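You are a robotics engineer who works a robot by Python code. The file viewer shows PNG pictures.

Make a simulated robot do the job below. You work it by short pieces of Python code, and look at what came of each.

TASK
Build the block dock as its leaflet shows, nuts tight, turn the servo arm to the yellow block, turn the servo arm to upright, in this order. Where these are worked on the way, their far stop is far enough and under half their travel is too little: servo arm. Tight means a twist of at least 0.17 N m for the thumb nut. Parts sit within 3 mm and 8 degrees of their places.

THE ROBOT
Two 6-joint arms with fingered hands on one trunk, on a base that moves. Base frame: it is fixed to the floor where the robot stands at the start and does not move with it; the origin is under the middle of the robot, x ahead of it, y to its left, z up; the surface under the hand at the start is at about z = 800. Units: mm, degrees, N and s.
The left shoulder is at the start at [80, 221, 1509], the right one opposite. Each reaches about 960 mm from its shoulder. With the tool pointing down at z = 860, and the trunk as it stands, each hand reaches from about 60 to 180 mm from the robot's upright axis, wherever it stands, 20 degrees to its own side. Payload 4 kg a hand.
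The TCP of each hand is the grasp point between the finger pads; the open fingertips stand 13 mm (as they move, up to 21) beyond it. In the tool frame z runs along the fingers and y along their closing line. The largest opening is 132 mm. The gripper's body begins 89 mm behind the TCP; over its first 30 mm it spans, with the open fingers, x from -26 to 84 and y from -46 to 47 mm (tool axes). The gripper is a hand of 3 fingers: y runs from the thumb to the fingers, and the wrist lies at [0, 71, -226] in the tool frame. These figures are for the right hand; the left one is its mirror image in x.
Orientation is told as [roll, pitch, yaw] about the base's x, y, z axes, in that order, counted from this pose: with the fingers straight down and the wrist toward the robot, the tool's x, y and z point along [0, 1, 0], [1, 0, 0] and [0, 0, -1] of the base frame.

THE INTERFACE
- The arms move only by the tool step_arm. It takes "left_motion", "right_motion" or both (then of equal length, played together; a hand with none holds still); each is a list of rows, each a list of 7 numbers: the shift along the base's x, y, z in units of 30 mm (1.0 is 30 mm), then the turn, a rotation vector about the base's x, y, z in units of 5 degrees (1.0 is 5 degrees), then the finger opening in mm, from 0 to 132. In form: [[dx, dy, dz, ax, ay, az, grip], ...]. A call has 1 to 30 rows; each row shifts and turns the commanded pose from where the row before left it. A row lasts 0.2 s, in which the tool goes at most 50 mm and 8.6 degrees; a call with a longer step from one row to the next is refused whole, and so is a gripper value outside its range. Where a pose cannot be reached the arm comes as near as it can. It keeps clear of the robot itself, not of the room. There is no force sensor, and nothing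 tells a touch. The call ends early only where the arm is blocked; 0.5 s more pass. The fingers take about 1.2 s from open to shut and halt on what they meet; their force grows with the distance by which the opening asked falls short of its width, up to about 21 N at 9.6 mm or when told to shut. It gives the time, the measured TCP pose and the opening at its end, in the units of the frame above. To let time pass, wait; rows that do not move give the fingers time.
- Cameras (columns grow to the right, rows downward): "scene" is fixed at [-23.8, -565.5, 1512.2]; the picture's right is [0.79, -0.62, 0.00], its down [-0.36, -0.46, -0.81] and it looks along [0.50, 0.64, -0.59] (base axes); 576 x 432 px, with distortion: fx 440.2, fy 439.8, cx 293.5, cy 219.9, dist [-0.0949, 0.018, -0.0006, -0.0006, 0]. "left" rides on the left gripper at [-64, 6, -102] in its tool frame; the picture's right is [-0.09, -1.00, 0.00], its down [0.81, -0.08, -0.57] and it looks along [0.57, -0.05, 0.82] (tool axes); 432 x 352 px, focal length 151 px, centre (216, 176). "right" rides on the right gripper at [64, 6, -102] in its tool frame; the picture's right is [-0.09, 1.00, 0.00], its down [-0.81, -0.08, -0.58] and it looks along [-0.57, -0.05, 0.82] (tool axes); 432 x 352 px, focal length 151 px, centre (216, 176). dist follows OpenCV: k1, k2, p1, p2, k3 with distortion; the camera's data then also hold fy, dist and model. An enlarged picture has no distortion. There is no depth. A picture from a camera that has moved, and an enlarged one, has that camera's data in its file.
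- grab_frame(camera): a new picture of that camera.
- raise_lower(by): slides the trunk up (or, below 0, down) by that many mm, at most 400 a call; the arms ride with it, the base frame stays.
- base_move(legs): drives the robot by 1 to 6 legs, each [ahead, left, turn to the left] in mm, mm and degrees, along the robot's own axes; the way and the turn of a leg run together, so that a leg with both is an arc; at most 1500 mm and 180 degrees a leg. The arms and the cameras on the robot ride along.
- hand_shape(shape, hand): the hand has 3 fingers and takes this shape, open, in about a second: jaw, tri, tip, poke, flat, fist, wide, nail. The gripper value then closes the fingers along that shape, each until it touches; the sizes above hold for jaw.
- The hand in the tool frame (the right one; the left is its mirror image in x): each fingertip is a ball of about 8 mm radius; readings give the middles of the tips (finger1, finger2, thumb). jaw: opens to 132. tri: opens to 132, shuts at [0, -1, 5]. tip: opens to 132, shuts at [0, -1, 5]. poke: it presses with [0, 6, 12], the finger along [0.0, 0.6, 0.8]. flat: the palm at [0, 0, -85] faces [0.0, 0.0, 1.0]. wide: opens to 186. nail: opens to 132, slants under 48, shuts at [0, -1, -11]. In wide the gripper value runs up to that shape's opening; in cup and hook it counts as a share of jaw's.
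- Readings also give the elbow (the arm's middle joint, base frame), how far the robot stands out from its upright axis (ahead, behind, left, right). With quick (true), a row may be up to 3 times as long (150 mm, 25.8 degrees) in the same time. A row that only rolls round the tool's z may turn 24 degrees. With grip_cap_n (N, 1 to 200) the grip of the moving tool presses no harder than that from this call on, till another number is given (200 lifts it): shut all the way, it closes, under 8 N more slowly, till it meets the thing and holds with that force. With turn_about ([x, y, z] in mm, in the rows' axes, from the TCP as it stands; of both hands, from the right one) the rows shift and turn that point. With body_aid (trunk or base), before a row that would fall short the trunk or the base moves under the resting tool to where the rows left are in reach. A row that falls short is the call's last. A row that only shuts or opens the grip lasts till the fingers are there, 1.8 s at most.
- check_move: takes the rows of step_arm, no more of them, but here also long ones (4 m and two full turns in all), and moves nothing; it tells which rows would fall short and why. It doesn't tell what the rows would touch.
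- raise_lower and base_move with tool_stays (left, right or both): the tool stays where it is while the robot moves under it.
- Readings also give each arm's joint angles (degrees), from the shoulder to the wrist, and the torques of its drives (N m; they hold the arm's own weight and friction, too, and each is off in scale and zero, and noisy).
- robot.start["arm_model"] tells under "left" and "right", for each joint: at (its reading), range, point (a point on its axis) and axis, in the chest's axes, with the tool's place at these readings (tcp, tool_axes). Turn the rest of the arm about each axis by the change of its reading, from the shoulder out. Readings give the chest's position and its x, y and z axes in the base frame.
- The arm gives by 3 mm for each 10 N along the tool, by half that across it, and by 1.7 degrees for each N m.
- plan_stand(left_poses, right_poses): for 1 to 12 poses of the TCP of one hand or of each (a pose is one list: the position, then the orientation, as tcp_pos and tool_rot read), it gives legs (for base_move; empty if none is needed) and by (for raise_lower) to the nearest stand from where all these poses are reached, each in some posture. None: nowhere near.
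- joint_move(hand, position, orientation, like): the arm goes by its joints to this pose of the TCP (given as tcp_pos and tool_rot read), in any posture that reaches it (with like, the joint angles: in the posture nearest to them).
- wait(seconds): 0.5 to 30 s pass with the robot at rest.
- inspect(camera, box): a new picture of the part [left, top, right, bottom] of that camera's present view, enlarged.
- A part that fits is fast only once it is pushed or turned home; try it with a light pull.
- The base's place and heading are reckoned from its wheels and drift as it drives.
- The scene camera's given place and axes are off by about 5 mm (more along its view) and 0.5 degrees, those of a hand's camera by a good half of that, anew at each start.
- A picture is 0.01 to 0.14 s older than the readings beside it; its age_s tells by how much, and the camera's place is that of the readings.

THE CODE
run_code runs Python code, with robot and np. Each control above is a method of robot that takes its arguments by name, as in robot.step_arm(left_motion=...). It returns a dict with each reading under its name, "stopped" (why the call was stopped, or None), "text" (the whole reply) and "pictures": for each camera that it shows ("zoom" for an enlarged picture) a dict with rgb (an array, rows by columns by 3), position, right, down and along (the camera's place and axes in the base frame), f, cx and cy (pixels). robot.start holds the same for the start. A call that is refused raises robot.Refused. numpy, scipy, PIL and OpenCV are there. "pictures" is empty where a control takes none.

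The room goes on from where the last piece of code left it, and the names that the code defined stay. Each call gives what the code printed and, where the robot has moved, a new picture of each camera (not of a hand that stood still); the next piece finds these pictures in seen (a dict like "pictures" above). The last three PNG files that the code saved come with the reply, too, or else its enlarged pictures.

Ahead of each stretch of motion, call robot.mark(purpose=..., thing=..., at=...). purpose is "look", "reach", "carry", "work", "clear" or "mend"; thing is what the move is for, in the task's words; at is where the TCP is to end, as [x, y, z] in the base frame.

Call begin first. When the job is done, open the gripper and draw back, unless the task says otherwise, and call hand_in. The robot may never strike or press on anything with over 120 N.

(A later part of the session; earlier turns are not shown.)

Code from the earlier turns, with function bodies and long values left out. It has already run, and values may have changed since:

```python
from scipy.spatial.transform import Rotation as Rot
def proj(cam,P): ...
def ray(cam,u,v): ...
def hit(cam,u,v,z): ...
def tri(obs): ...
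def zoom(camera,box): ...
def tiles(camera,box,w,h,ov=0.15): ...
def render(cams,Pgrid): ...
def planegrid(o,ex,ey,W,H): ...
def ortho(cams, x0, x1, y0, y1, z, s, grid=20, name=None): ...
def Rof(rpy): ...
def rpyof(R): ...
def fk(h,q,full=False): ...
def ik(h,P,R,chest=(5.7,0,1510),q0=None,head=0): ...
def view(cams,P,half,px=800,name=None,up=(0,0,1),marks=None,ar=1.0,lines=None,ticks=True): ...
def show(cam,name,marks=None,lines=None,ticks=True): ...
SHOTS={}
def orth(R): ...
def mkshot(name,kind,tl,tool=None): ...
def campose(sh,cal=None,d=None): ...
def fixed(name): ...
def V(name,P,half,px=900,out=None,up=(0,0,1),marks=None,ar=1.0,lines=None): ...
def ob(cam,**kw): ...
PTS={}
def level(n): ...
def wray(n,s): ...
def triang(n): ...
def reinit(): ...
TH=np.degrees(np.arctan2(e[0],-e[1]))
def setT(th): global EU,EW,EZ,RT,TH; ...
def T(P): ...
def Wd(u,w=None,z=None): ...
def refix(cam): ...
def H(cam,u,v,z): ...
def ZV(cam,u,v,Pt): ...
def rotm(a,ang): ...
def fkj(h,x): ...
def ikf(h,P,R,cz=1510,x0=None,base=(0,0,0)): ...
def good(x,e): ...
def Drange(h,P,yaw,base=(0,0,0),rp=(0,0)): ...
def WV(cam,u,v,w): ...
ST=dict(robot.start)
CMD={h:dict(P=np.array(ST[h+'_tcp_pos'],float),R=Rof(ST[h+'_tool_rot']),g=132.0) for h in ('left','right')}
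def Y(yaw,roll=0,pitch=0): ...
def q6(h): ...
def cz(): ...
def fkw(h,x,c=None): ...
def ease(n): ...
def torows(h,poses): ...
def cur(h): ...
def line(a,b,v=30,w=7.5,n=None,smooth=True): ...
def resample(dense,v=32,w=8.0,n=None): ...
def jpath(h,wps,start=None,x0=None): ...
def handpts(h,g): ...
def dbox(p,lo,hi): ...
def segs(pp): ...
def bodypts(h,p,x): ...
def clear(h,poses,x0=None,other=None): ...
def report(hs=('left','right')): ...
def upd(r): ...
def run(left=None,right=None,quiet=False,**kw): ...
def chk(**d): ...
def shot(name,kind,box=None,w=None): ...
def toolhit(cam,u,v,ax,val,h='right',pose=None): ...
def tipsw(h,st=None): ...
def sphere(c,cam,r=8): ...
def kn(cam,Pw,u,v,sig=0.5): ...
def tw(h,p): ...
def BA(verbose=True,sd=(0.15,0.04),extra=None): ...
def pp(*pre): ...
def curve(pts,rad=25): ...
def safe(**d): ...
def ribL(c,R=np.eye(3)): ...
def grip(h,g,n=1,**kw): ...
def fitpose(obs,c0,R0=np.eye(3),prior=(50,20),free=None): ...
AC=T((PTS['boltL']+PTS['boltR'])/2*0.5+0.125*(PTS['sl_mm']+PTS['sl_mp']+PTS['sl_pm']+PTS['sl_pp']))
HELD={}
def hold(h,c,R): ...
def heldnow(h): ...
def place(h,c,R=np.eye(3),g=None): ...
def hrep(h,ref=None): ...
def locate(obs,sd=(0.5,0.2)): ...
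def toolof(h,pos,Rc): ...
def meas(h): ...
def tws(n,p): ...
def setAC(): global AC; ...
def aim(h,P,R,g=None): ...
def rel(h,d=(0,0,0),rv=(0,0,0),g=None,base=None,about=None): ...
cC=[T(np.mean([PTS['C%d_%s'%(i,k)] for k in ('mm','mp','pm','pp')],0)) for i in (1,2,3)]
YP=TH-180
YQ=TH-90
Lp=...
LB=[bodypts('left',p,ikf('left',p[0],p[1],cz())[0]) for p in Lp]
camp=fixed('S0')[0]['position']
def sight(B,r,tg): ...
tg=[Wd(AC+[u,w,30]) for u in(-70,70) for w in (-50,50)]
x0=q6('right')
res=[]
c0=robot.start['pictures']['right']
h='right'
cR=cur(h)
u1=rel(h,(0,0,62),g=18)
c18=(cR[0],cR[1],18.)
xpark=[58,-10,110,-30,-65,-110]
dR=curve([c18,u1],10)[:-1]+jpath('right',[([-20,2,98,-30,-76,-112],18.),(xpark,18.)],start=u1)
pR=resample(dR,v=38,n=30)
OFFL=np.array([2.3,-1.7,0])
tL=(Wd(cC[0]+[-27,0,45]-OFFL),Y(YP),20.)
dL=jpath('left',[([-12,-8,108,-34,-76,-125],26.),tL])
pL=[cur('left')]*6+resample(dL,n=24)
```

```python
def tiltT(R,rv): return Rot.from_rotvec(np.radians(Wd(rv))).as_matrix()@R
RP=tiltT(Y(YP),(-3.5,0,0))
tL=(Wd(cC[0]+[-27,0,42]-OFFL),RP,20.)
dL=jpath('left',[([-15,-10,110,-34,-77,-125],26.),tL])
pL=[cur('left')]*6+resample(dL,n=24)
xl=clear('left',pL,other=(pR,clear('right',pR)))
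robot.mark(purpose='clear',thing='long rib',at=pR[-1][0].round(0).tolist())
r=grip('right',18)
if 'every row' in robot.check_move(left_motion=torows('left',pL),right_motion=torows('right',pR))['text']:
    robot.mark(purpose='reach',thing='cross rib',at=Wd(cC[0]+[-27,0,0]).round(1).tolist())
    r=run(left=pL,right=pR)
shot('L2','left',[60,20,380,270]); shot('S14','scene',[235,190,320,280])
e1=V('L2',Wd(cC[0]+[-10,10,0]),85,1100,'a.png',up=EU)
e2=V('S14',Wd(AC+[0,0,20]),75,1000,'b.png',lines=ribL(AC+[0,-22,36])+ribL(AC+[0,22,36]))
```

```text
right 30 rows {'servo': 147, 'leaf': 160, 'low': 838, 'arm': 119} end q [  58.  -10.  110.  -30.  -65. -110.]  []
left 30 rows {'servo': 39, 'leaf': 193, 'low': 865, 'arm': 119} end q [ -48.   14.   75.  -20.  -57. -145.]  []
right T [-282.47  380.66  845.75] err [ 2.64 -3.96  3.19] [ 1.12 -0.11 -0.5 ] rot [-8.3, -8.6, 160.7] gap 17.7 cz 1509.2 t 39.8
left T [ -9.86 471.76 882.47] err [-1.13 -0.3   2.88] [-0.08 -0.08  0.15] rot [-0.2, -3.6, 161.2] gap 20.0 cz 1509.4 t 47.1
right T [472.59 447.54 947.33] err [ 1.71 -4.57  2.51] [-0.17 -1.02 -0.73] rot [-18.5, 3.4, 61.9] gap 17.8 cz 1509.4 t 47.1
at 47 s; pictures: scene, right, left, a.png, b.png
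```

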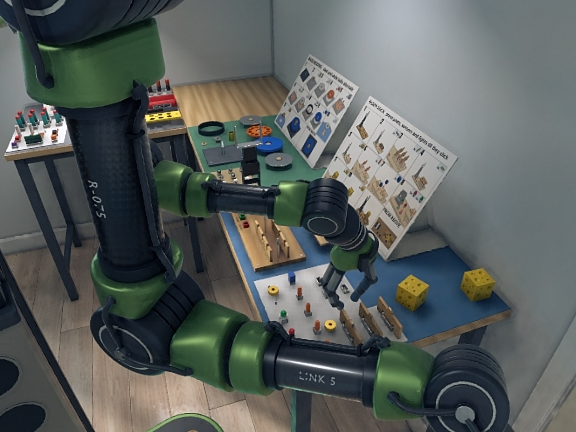

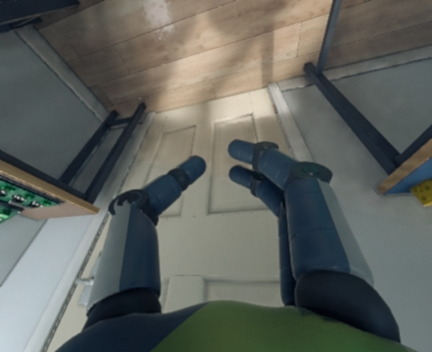

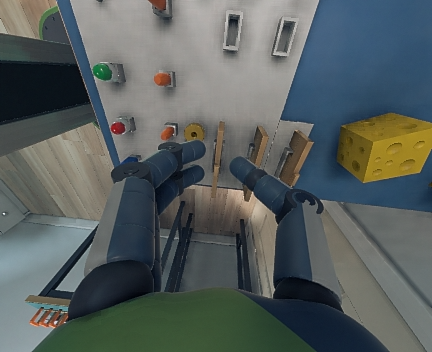

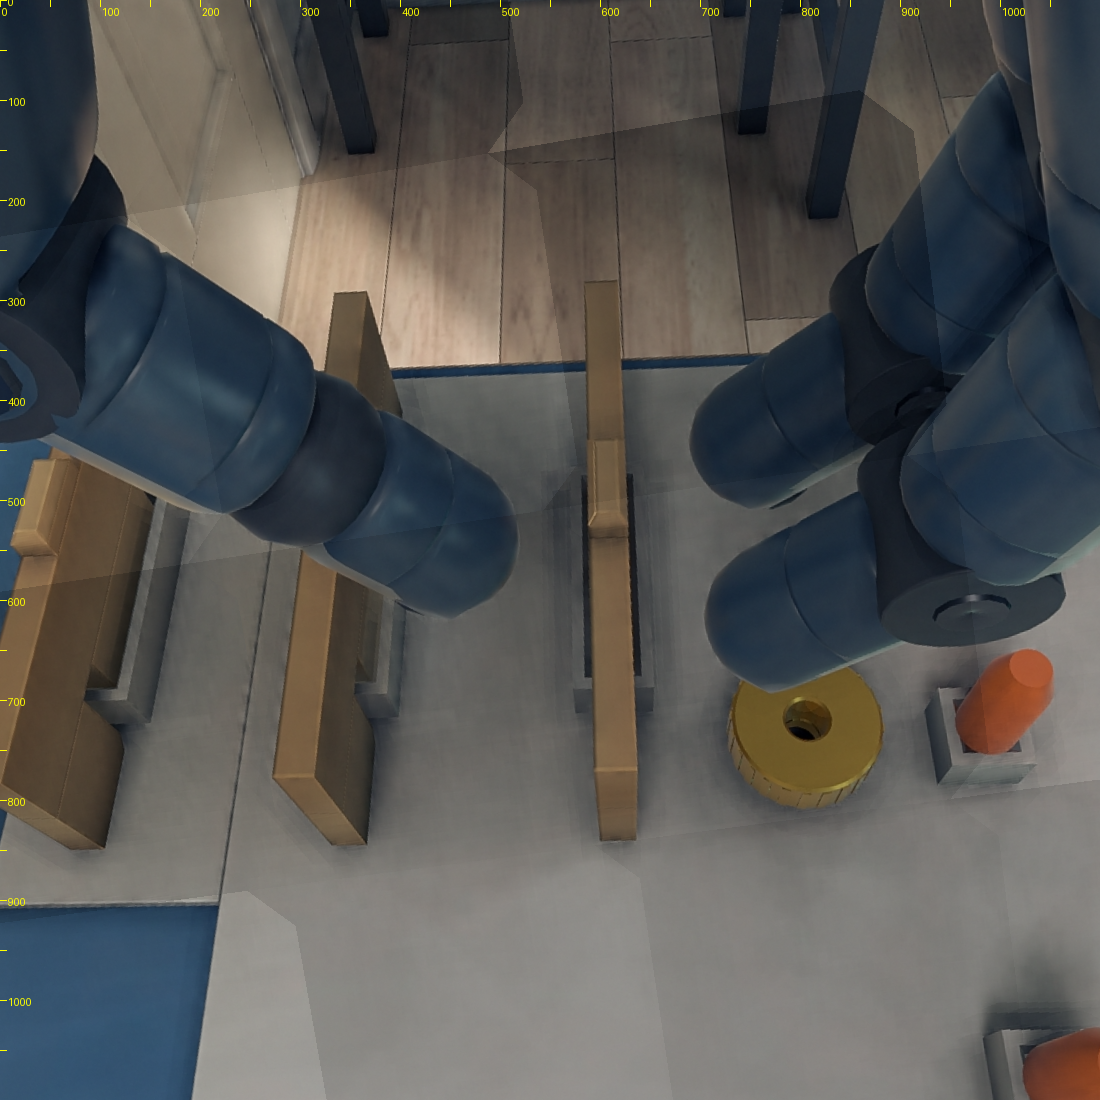

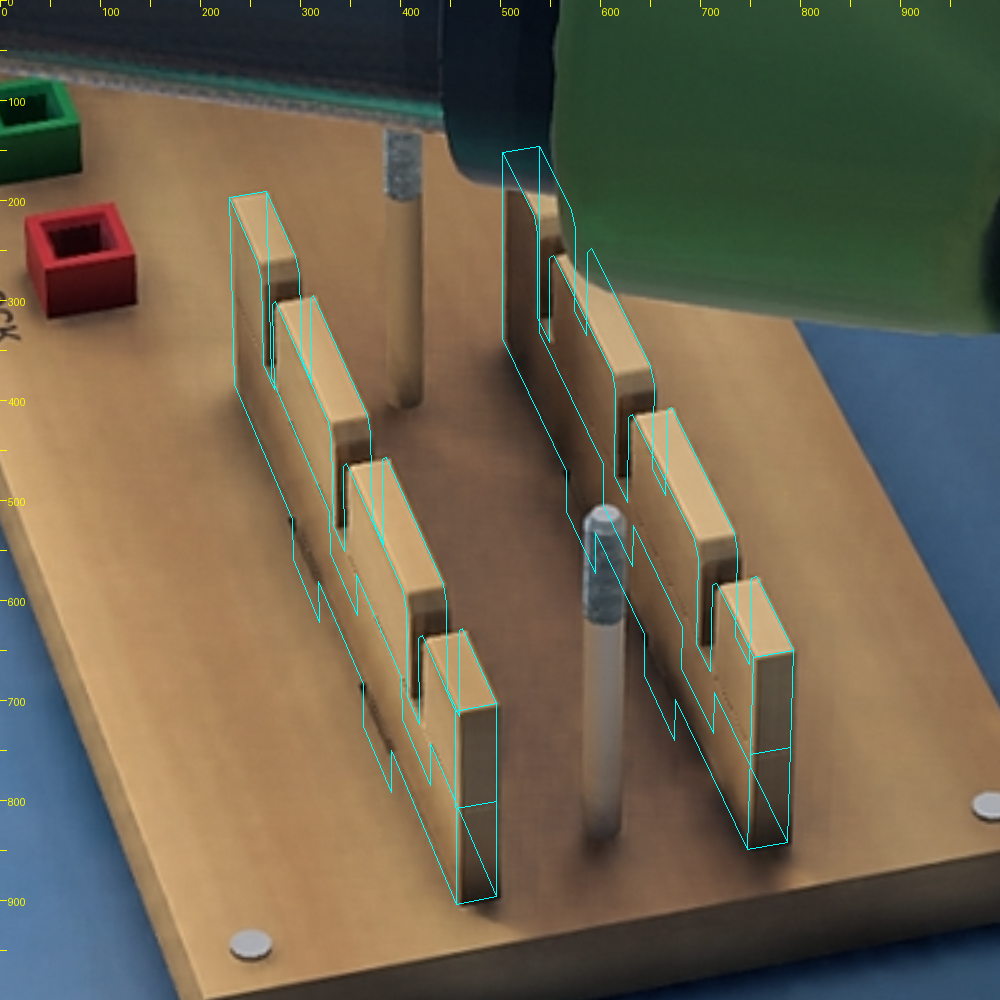

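```python
ob(e1,C1_mp=(595,770),C1_mm=(637,770),C1_pp=(585,282),C1_pm=(616,281),C2_mp=(274,776),C2_mm=(313,776),C2_pp=(334,292),C2_pm=(366,291),nut2=(807,719),pin3=(1029,669))
print(ST['left_fingertips'])
c0=fixed('L2')[0]; P,R=SHOTS['L2']['tool']
tips=[tws('L2',t) for t in ([-12,18,5.2],[12,18,5.2],[0,-18.3,4.1])]
t_L2=V('L2',P+R@[0,0,3],40,1000,'a.png',up=R[:,0],ar=0.6,lines=[sphere(t,c0) for t in tips])
e3=V('L2',Wd(-70,390,815),90,1000,'b.png',up=EU)
```

```text
[[-12.4, 17.1, 5.8], [12.3, 17.9, 5.2], [-0.1, -19.2, 3.8]]
at 47 s; pictures: a.png, b.png
```

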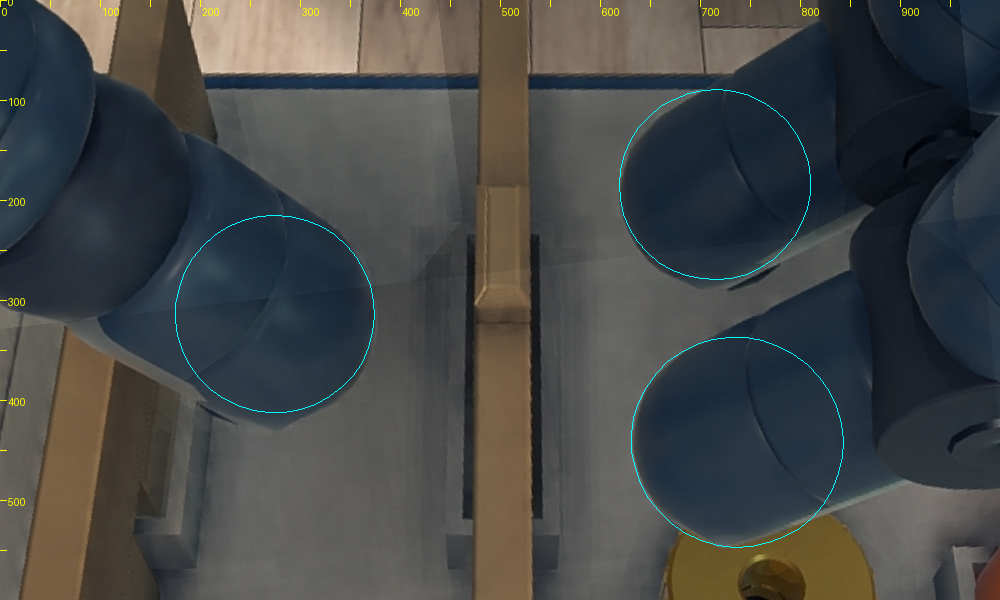

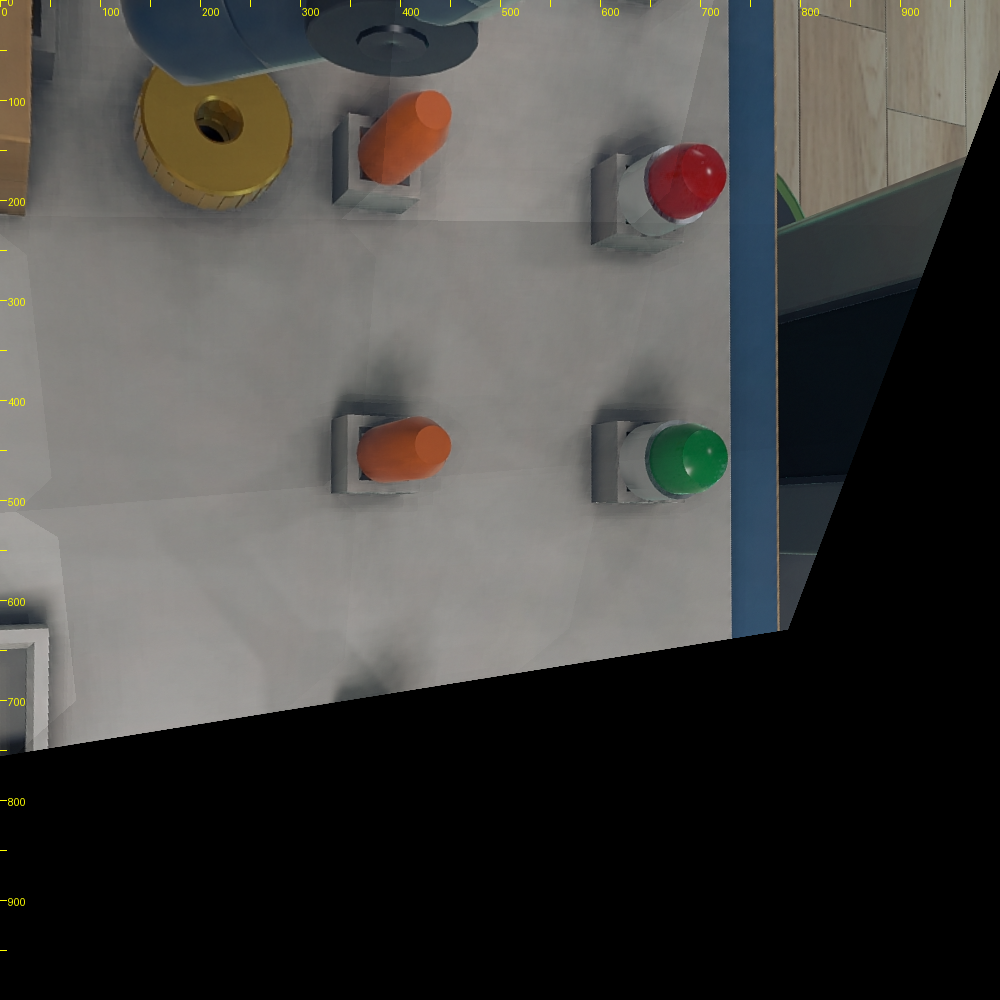

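```python
ob(e3,pin2=(432,444))
kn(t_L2,tips[0],737,440,0.4);kn(t_L2,tips[1],714,188,0.4);kn(t_L2,tips[2],273,320,0.5)
reinit(); sg=BA(sd=(0.6,0.13)); setAC()
cC=[T(np.mean([PTS['C%d_%s'%(i,k)] for k in ('mm','mp','pm','pp')],0)) for i in (1,2,3)]; print(np.round(cC,1)); pp('bolt','P_p','P_m')
def truetool(sn):
    s=SHOTS[sn]; return toolof(s['kind'],s['pos']+s['R']@s['d'][:3],s['R']@Rot.from_rotvec(np.radians(s['d'][3:])).as_matrix())
def offs(sn):
    h=SHOTS[sn]['kind']; P,R=truetool(sn); o=T(P-CMD[h]['P']); rv=np.degrees(T(Rot.from_matrix(R@CMD[h]['R'].T).as_rotvec())); print(sn,'true TCP',T(P).round(2),'off',o.round(2),'rot off',rv.round(2)); return o
OFFLt=offs('L2')
```

```text
scene [ 2.17 -2.53  1.58  0.41  0.37  0.37] +- [1.55 1.21 1.57 0.06 0.08 0.07]
left [-0.66  0.8  -1.46 -0.01 -0.15 -0.24] +- [0.34 0.36 0.55 0.13 0.12 0.1 ]
right [-1.82  0.81  2.49 -0.01  0.34  0.01] +- [0.31 0.32 0.52 0.08 0.09 0.09]
rms 0.196 worst [(('tip1', 'R1'), 0.84), (('tip5', 'L1'), 0.8), (('tip2', 'R1'), 0.55), (('tip6', 'S1'), 0.55), (('tip3', 'L1'), 0.55), (('tip4', 'L1'), 0.52), (('sockG', 'S0'), 0.47), (('C3_pp', 'R0'), 0.46)]
shot d {'L2': [-0.51, 0.03, 0.26, 0.03, -0.04, -0.06], 'R0': [0.39, -0.31, -0.16, 0.02, 0.01, 0.08], 'R1': [-0.43, -0.05, -0.76, -0.0, -0.01, -0.01], 'R2': [-0.0, 0.55, 0.2, -0.06, 0.06, 0.01], 'R4': [-0.05, 0.82, 0.15, -0.02, 0.01, -0.04], 'R5': [0.34, -0.23, 0.27, 0.01, 0.04, -0.0]}
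AC [-304.5   405.3   812.75]
[[ 20.4 470.5 837.6]
 [ 20.5 515.5 837.6]
 [ 20.5 560.5 837.6]]
P_mm [-528.65  340.56  812.8 ] [0.6 0.9 0.5]
P_mp [-528.89  469.92  812.77] [0.7 0.9 0.5]
P_pm [-229.67  340.53  812.71] [0.4 0.4 0.5]
P_pp [-229.81  470.21  812.78] [0.3 0.4 0.5]
boltL [-358.54  405.39  870.58] [0.4 0.7 0.6]
boltR [-250.62  405.26  870.57] [0.3 0.4 0.6]
L2 true TCP [ -9.68 471.16 882.28] off [-0.94 -0.91  2.69] rot off [-0.15 -0.05  0.17]
at 47 s; pictures: none, as the robot has not moved
```

```python
h='left'
def cmdat(h,t,R,g,off): return (Wd(np.array(t,float)-off),R,float(g))
g0=cmdat(h,cC[0]+[-27,0.6,0.2],RP,20,OFFLt)
p=line(cur(h),g0,n=5)
robot.mark(purpose='reach',thing='cross rib',at=Wd(cC[0]+[-27,0.6,0.2]).round(1).tolist())
r=run(left=p+[(g0[0],g0[1],0.)]); print(ST['left_fingertips'])
def ribC(c,R=np.eye(3)):
    top=[(-45,0),(-8,0),(-8,3.5),(-6.5,5),(6.5,5),(8,3.5),(8,0),(45,0),(45,-36),(25.3,-36),(25.3,-18),(18.7,-18),(18.7,-36),(-18.7,-36),(-18.7,-18),(-25.3,-18),(-25.3,-36),(-45,-36),(-45,0)]
    L=[[(u,s*3,z) for u,z in top] for s in (-1,1)]+[[(u,-3,z),(u,3,z)] for u,z in [(45,0),(45,-36),(-45,0),(-45,-36)]]
    return [Wd(np.array(l)@R.T+c) for l in L]
shot('L3','left',[110,40,330,250])
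e1=V('L3',Wd(cC[0]+[-20,0,0]),55,1000,'a.png',up=EU,lines=ribC(cC[0]))
```

```text
left T [ -6.02 470.11 836.95] err [-0.41 -1.94  1.82] [-0.05  0.12  0.16] rot [-0.2, -3.6, 161.2] gap 3.3 cz 1509.4 t 50.1
[[-12.1, 7.5, 5.1], [12.1, 8.2, 5.0], [-0.8, -8.1, 3.2]]
at 50 s; pictures: scene, left, a.png
```

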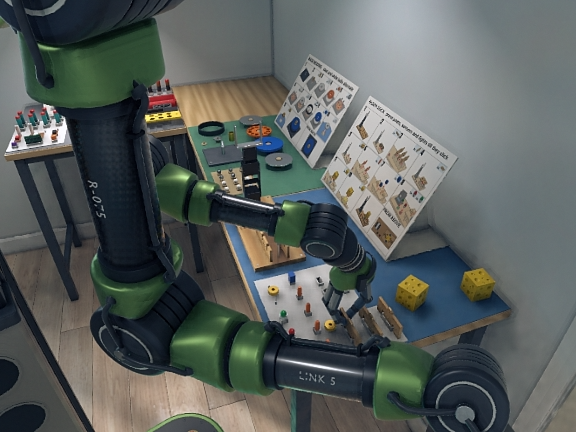

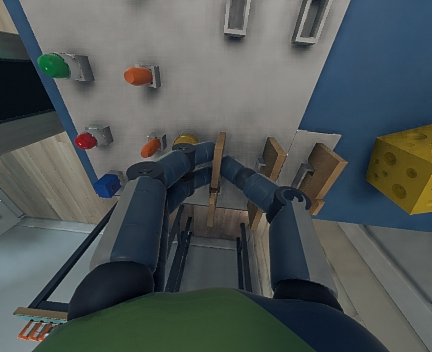

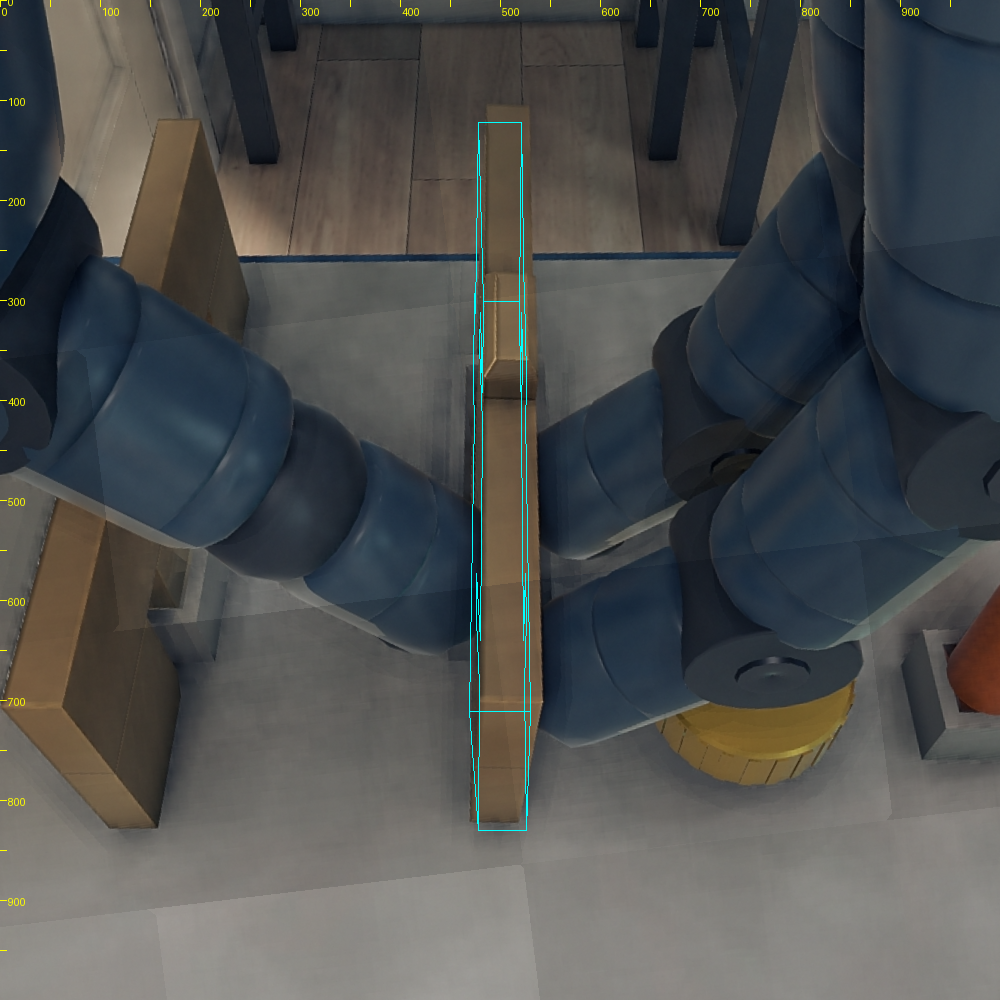

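```python
def holdS(sn,c,R):
    h=SHOTS[sn]['kind']; P,Rt=truetool(sn); HELD[h]=(Rt.T@(Wd(c)-P),Rt.T@RT@R); print('in hand',HELD[h][0].round(2))
def toolfor(h,c,R=np.eye(3)):
    Rt=RT@R@HELD[h][1].T; return T(Wd(c)-Rt@HELD[h][0]),Rt
RZ=lambda a: Rot.from_euler('z',a,degrees=True).as_matrix()
o=[(e1,482,701,(-45,2.9,0)),(e1,541,701,(-45,-2.9,0)),(e1,471,821,(-45,3,-36)),(e1,518,822,(-45,-3,-36)),(e1,487,105,(45,2.9,0)),(e1,528,105,(45,-2.9,0))]
c,R=fitpose(o,cC[0],prior=(1.5,1.5,1.0,10,0.5,2))
holdS('L3',c,R)
h='left'
t,Rq=toolfor(h,AC+[-42,0,77],RZ(90)); print(t-AC,rpyof(Rq))
OFFLa=np.array([0.8,-1.5,1.5])
g0=cmdat(h,t,Rq,0,OFFLa); g1=(g0[0]+[0,0,36],Rq,0.)
c=cur(h); p=line(c,(c[0]+[0,0,12],c[1],0.),n=2,smooth=False); u1=(c[0]+[0,0,88],c[1],0.)
p+=resample(curve([p[-1],u1,g1,g0],[45,8]),v=26,w=7)
clear(h,p)
def heldlow(h,poses,pts,off):
    """least gap (mm) between held points and the bolts along a path"""
    m=1e9
    for a,b in zip(poses[:-1],poses[1:]):
        for P,Rt,g in line(a,b,n=5,smooth=False):
            q=T(P+(np.array(pts)@HELD[h][1].T+HELD[h][0])@Rt.T)+off
            for n in ('boltL','boltR'):
                b0=T(PTS[n]); d=np.sqrt(np.maximum(np.linalg.norm(q[:,:2]-b0[:2],axis=1)-3,0)**2+np.maximum(q[:,2]-b0[2],0)**2); m=min(m,d.min())
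    return round(m,1)
ptsC=[(u,s,z) for u in range(-45,46,3) for s in (-3,3) for z in (-36,-18)]
print('gap to bolts',heldlow(h,p,ptsC,OFFLa))
for a in p[::2]: print(T(a[0]).round(0),rpyof(a[1]).round(0))
print(safe(left=p))
```

```text
centre [ 20.63 469.44 840.04] rot [ 3.26 -0.44  0.04] sd [0.15 0.08 0.27 0.25 0.18 0.1 ] res [0.09, 0.08, 0.11, 0.13, 0.07, 0.16]
in hand [26.65  0.93 -3.1 ]
[-42.51283613 -26.67939069  74.07821243] [  -0.57062809   -6.80682547 -108.8012314 ]
left 22 rows {'servo': 54, 'leaf': 197, 'low': 828, 'arm': 180} end q [  -9.    1.   93.  -33.  -88. -101.]  []
gap to bolts 6.0
[ -6. 472. 841.] [  0.  -3. 161.]
[ -6. 472. 856.] [  0.  -3. 161.]
[ -9. 471. 898.] [  0.  -4. 162.]
[-46. 461. 923.] [  0.  -4. 172.]
[-93. 449. 923.] [   0.   -4. -176.]
[-141.  436.  922.] [   0.   -5. -163.]
[-188.  423.  922.] [   0.   -5. -151.]
[-235.  410.  922.] [   0.   -6. -139.]
[-283.  398.  922.] [  -0.   -6. -126.]
[-330.  385.  921.] [  -0.   -7. -114.]
[-348.  380.  894.] [  -1.   -7. -109.]
True
at 50 s; pictures: scene
```

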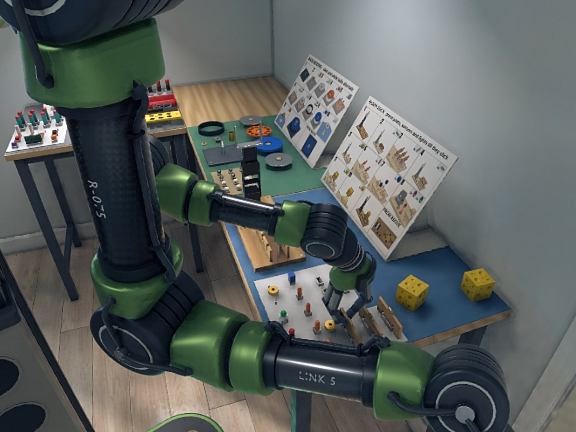

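```python
robot.mark(purpose='carry',thing='cross rib',at=Wd(AC+[-42,-27,48]).round(1).tolist())
r=run(left=p); print(ST['left_fingertips'])
shot('L4','left',[90,40,350,260]); shot('S15','scene',[235,180,315,270])
e1=V('L4',Wd(AC+[-25,-5,50]),70,1100,'a.png',up=EW)
e2=V('S15',Wd(AC+[-35,0,50]),60,1000,'b.png')
```

```text
left T [-350.7   381.49  889.1 ] err [-2.88  1.37  3.77] [-0.15 -0.11 -0.01] rot [-0.9, -7.0, -108.9] gap 3.4 cz 1508.7 t 55.1
[[-12.1, 7.5, 5.1], [12.1, 8.2, 5.0], [-0.8, -8.1, 3.2]]
at 55 s; pictures: scene, left, a.png, b.png
```

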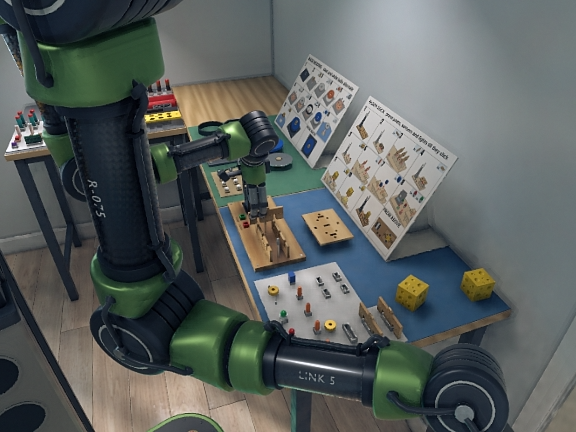

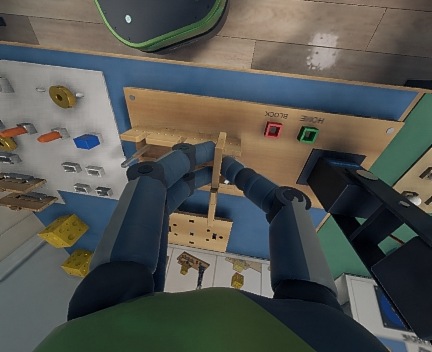

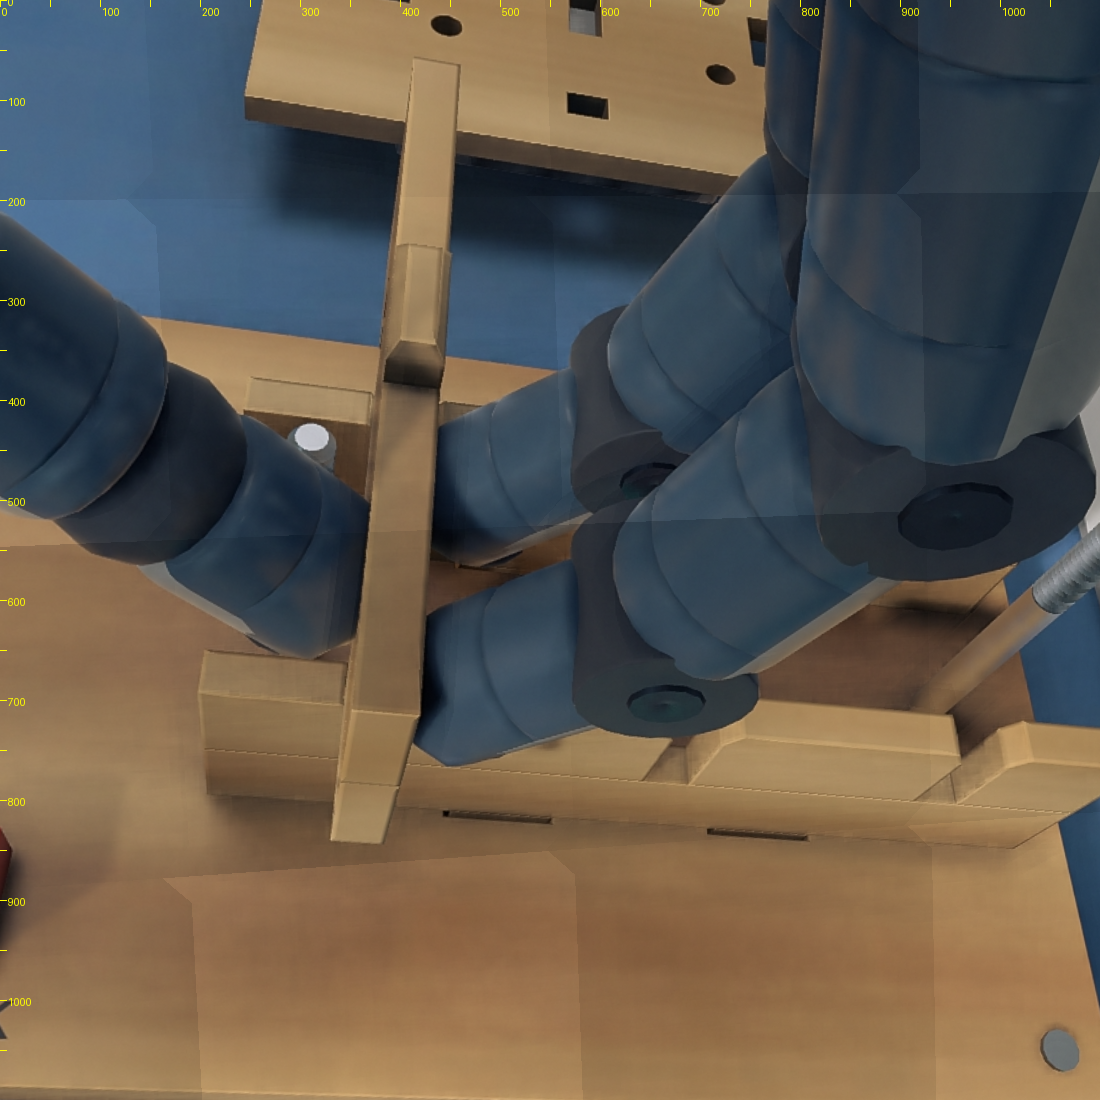

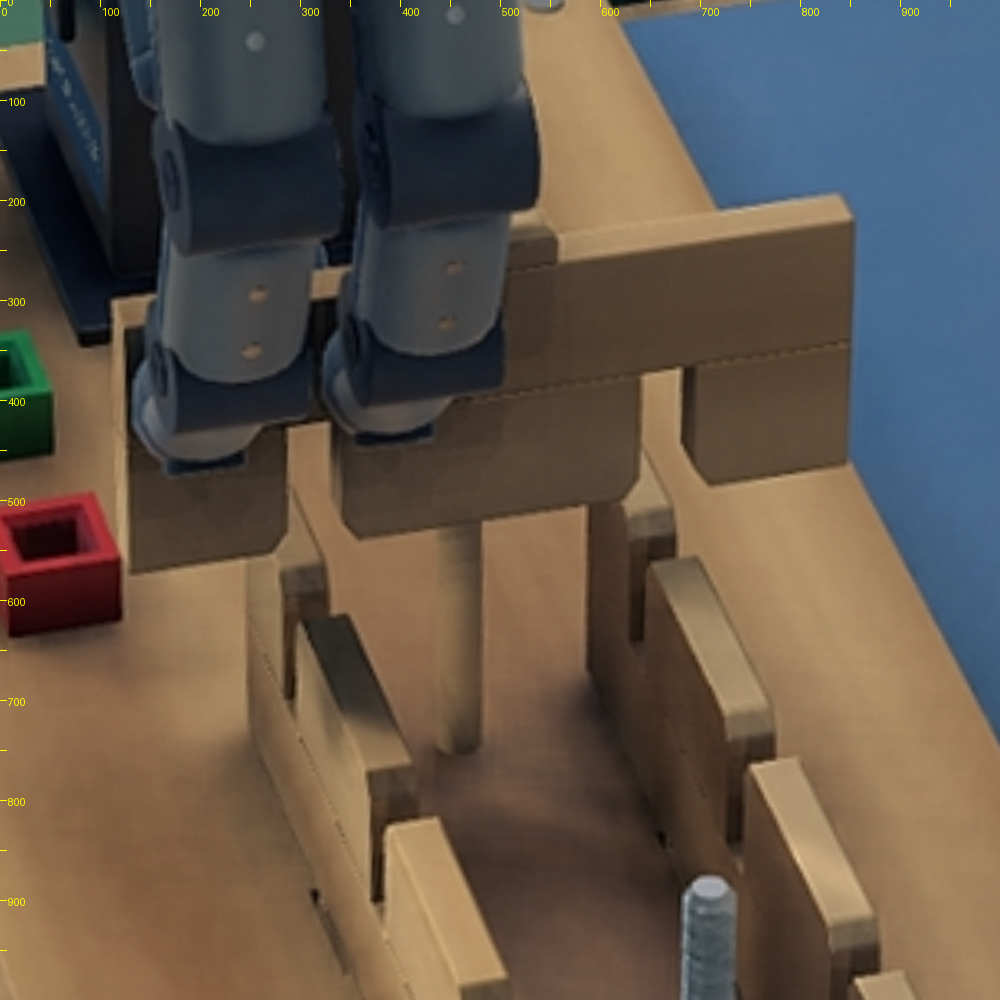

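```python
locate([(e1,311,436,'boltL'),(e1,1060,1050,'rv_pm'),(e1,587,105,'D_sm'),(e1,446,26,'D_h2'),(e1,720,74,'D_h4'),(e1,245,95,'D_mm'),(e1,199,688,AC+[-65,-24.9,36]),(e1,205,651,AC+[-65,-19.1,36])],sd=(1.0,0.2))
o=[(e1,353,711,(-45,2.9,0)),(e1,419,716,(-45,-2.9,0)),(e1,331,839,(-45,3,-36)),(e1,381,843,(-45,-3,-36)),(e1,413,59,(45,2.9,0)),(e1,460,64,(45,-2.9,0)),
   (e2,837,194,(45,2.9,0)),(e2,854,217,(45,-2.9,0)),(e2,848,463,(45,-3,-36)),(e2,111,300,(-45,2.9,0)),(e2,131,574,(-45,-3,-36))]
c,R=fitpose(o,AC+[-42,0,77],RZ(90)); print(c-AC)
holdS('L4',c,R); OFFLa=offs('L4')
```

```text
located L4 [-1.19 -2.48 -0.79 -0.06 -0.09  0.02] res [0.33, 0.36, 0.11, 0.17, 0.18, 0.12, 0.72, 0.27]
centre [-348.62  405.93  891.53] rot [-0.1   0.11 -0.17] sd [0.07 0.08 0.13 0.12 0.25 0.09] res [0.06, 0.03, 0.2, 0.19, 0.31, 0.14, 0.41, 0.13, 0.15, 0.13, 0.35]
[-44.12076956   0.62862155  78.77964406]
in hand [26.65  0.8  -3.15]
L4 true TCP [-349.03  379.24  888.61] off [-1.21 -0.88  3.28] rot off [-0.07 -0.16 -0.08]
at 55 s; pictures: none, as the robot has not moved
```

```python
e0=V('L3',Wd(cC[0]+[-20,0,0]),55,1000,None,up=EU)
locate([(e0,3,706,'C2_mp'),(e0,63,708,'C2_mm'),(e0,158,119,'C2_pp'),(e0,198,119,'C2_pm')],sd=(1.0,0.1)); print(T(truetool('L3')[0]))
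h='left'
d=AC+[-42,0,78.8]-c
a=rel(h,(d[0],d[1],-3),(0.1,-0.1,0.17)); b=rel(h,(d[0],d[1],861.5-888.61),(0.1,-0.1,0.17))
r=run(left=line(cur(h),a,n=2)+line(a,b,n=6)); print(ST['left_fingertips'],ST['left_joint torques'])
CMD_C=cur(h)
shot('L5','left',[90,40,350,260]); shot('S16','scene',[235,190,315,270])
e1=V('L5',Wd(AC+[-25,-5,40]),60,1000,'a.png',up=EW)
e2=V('S16',Wd(AC+[-35,0,35]),55,1000,'b.png',lines=ribC(AC+[-42,0,51.7],RZ(90)))
```

```text
located L3 [-0.47 -0.61  0.6   0.03 -0.03  0.02] res [0.11, 0.14, 0.03, 0.08]
[ -6.18461836 469.50905509 836.11533489]
left T [-347.47  380.47  865.24] err [-1.77  0.98  7.03] [-0.1   0.11 -0.23] rot [-0.6, -6.7, -108.9] gap 3.5 cz 1509.7 t 57.1
[[-12.1, 7.5, 5.1], [12.1, 8.2, 5.0], [-0.8, -8.1, 3.2]] [-0.25, 7.92, 0.44, 4.13, -0.04, 0.29, -0.33]
at 57 s; pictures: scene, left, a.png, b.png
```

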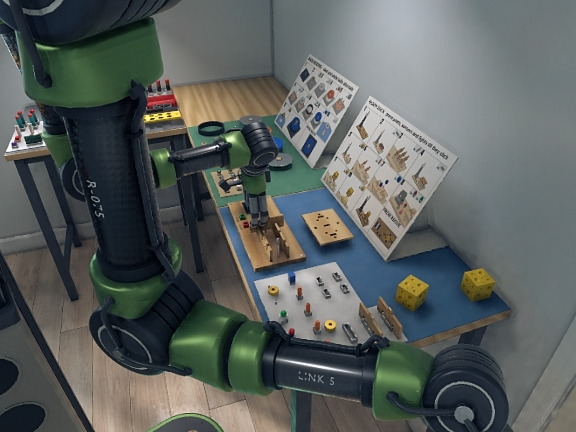

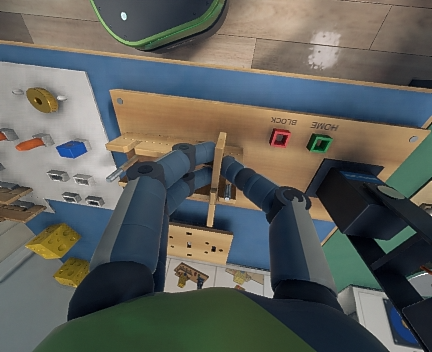

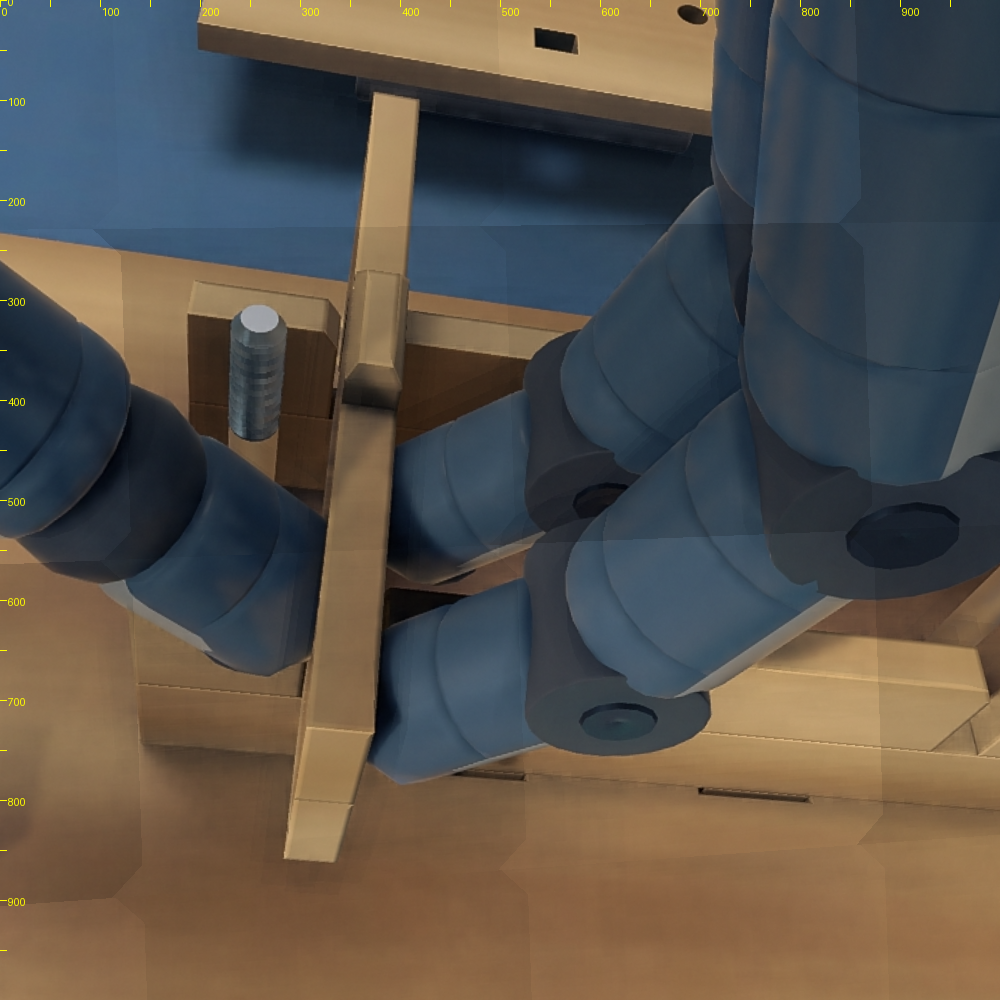

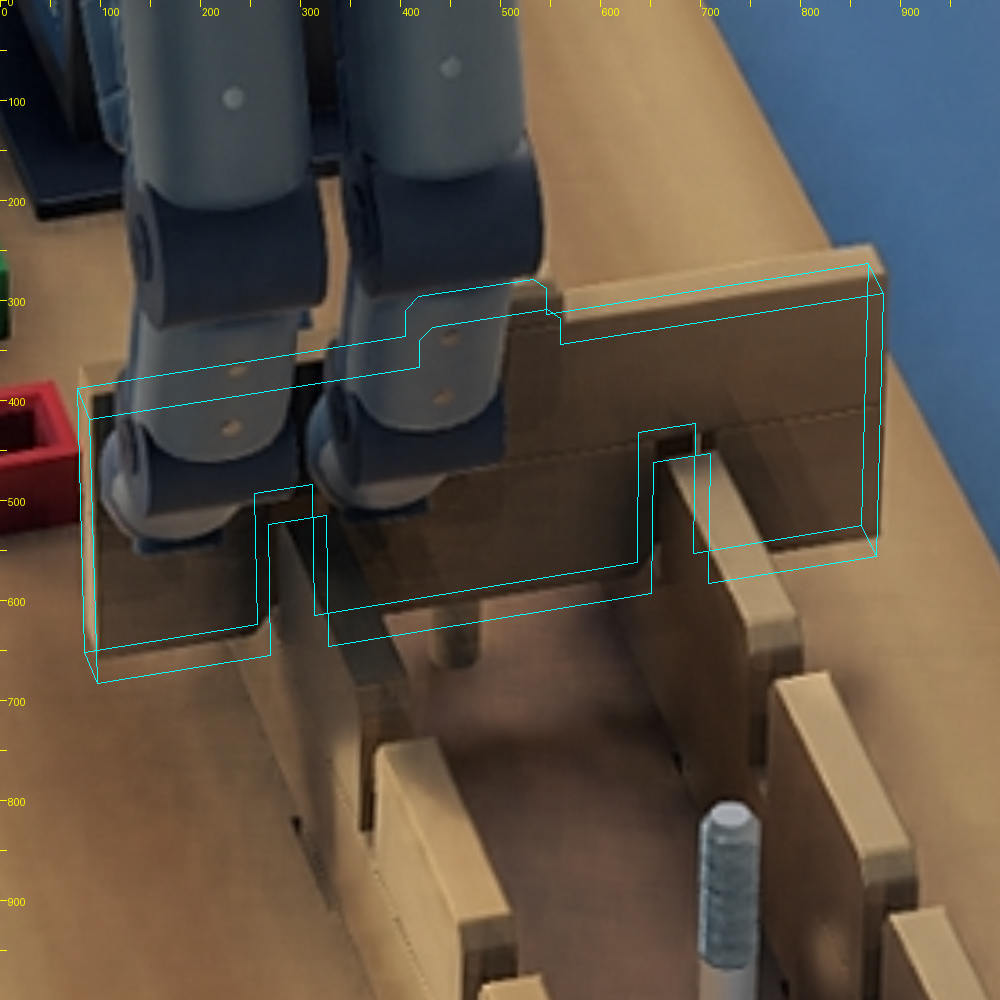

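```python
locate([(e1,259,318,'boltL'),(e1,556,41,'D_sm'),(e1,692,14,'D_h4'),(e1,197,23,'D_mm'),(e1,194,280,AC+[-65,24.9,36]),(e1,188,314,AC+[-65,19.1,36]),(e1,144,743,AC+[-65,-25,0]),(e1,808,803,'P_s4')],sd=(1.0,0.2))
o=[(e1,307,727,(-45,2.9,0)),(e1,375,733,(-45,-2.9,0)),(e1,284,858,(-45,3,-36)),(e1,335,862,(-45,-3,-36)),(e1,374,93,(45,2.9,0)),(e1,419,99,(45,-2.9,0)),
   (e2,870,244,(45,2.9,0)),(e2,887,272,(45,-2.9,0)),(e2,881,535,(45,-3,-36)),(e2,79,368,(-45,2.9,0)),(e2,99,661,(-45,-3,-36))]
c,R=fitpose(o,AC+[-42,0,54],RZ(90)); print(c-AC)
holdS('L5',c,R); offs('L5')
s11=V('S11',Wd(AC+[20,-15,20]),50,1000); 
print('finger nail',toolhit(s11,365,530,0,12,pose=truetool('R11')).round(1),'thumb nail',toolhit(s11,540,437,0,0,pose=truetool('R11')).round(1))
print('nail edge',WV(e2,222,547,T(truetool('L5')[0])[1]-12+5)-AC)
```

```text
located L5 [-0.39 -1.99 -0.75 -0.01 -0.01  0.01] res [0.36, 0.14, 0.19, 0.43, 0.33, 0.23, 0.57, 0.71]
centre [-346.17  405.37  867.57] rot [ 0.18  0.35 -0.34] sd [0.08 0.08 0.13 0.12 0.24 0.1 ] res [0.16, 0.15, 0.18, 0.23, 0.1, 0.24, 0.21, 0.06, 0.12, 0.23, 0.11]
[-41.66281391   0.07314557  54.82072697]
in hand [26.87  1.02 -2.91]
L5 true TCP [-346.82  378.48  864.82] off [-1.12 -1.01  6.6 ] rot off [-0.09  0.11 -0.23]
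finger nail [12.   3.5 17.8] thumb nail [  0.  -16.   17.5]
nail edge [-25.34137874 -33.82090187  42.01778922]
at 57 s; pictures: none, as the robot has not moved
```

```python
h='left'
a=rel(h,(-0.2,0,3.3))
r=run(left=line(cur(h),a,n=1)+[a,(a[0],a[1],11.)]); print(ST['left_fingertips'],ST['left_joint torques'])
shot('S17','scene',[235,190,315,270])
e2=V('S17',Wd(AC+[-35,0,30]),55,1000,'b.png',lines=ribC(AC+[-42,0,36],RZ(90)))
```

```text
left T [-347.66  379.6   866.53] err [-1.76  0.11  5.01] [-0.23 -0.09 -0.29] rot [-0.7, -6.8, -108.9] gap 9.3 cz 1509.2 t 58.2
[[-11.3, 10.8, 5.4], [11.8, 12.3, 4.8], [-0.5, -10.3, 1.3]] [0.1, 9.33, 0.41, 7.18, -0.55, 0.14, -0.39]
at 58 s; pictures: scene, left, b.png
```

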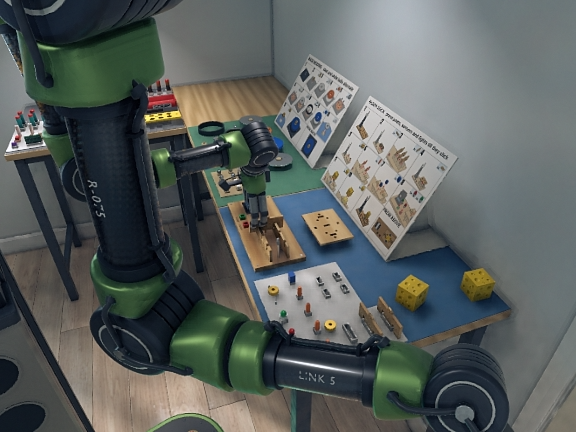

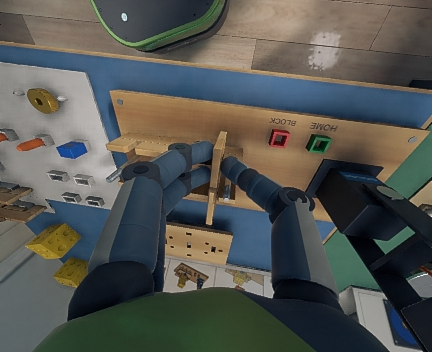

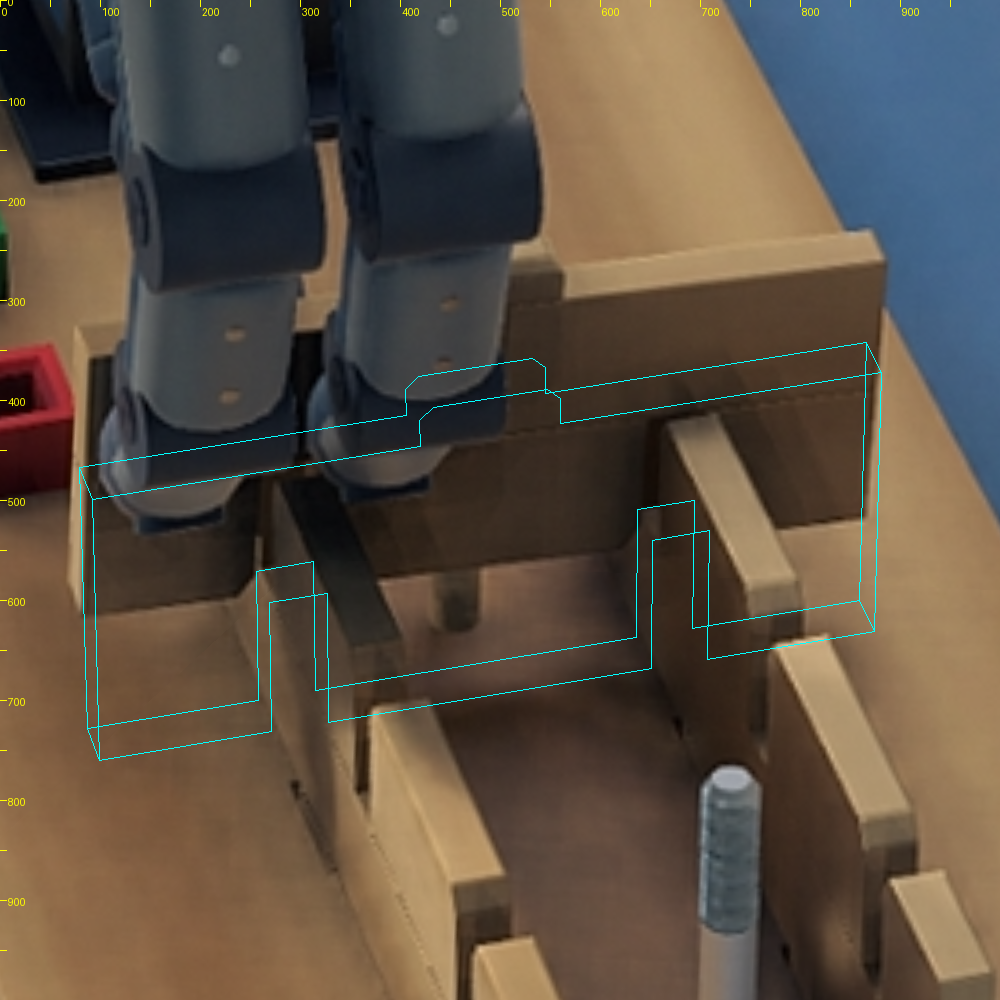

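```python
h='left'
a=rel(h,(0,0,1.5),g=18)
r=run(left=[a,a]); print(ST['left_fingertips'],ST['left_joint torques'])
shot('S18','scene',[235,190,315,270]); shot('L6','left',[110,40,330,260])
e1=V('L6',Wd(AC+[-30,-5,36]),55,1000,'a.png',up=EW)
e2=V('S18',Wd(AC+[-35,0,30]),55,1000,'b.png',lines=ribC(AC+[-42,0,36],RZ(90)))
```

```text
left T [-348.57  379.54  868.03] err [-2.67  0.05  5.01] [-0.21  0.06 -0.25] rot [-0.7, -6.7, -108.9] gap 20.7 cz 1509.5 t 59.0
[[-11.9, 15.7, 5.2], [12.3, 15.8, 5.3], [0.3, -19.6, 3.6]] [-0.33, 8.26, 0.6, 5.61, -0.47, -0.09, -0.42]
at 61 s; pictures: scene, left, a.png, b.png
```

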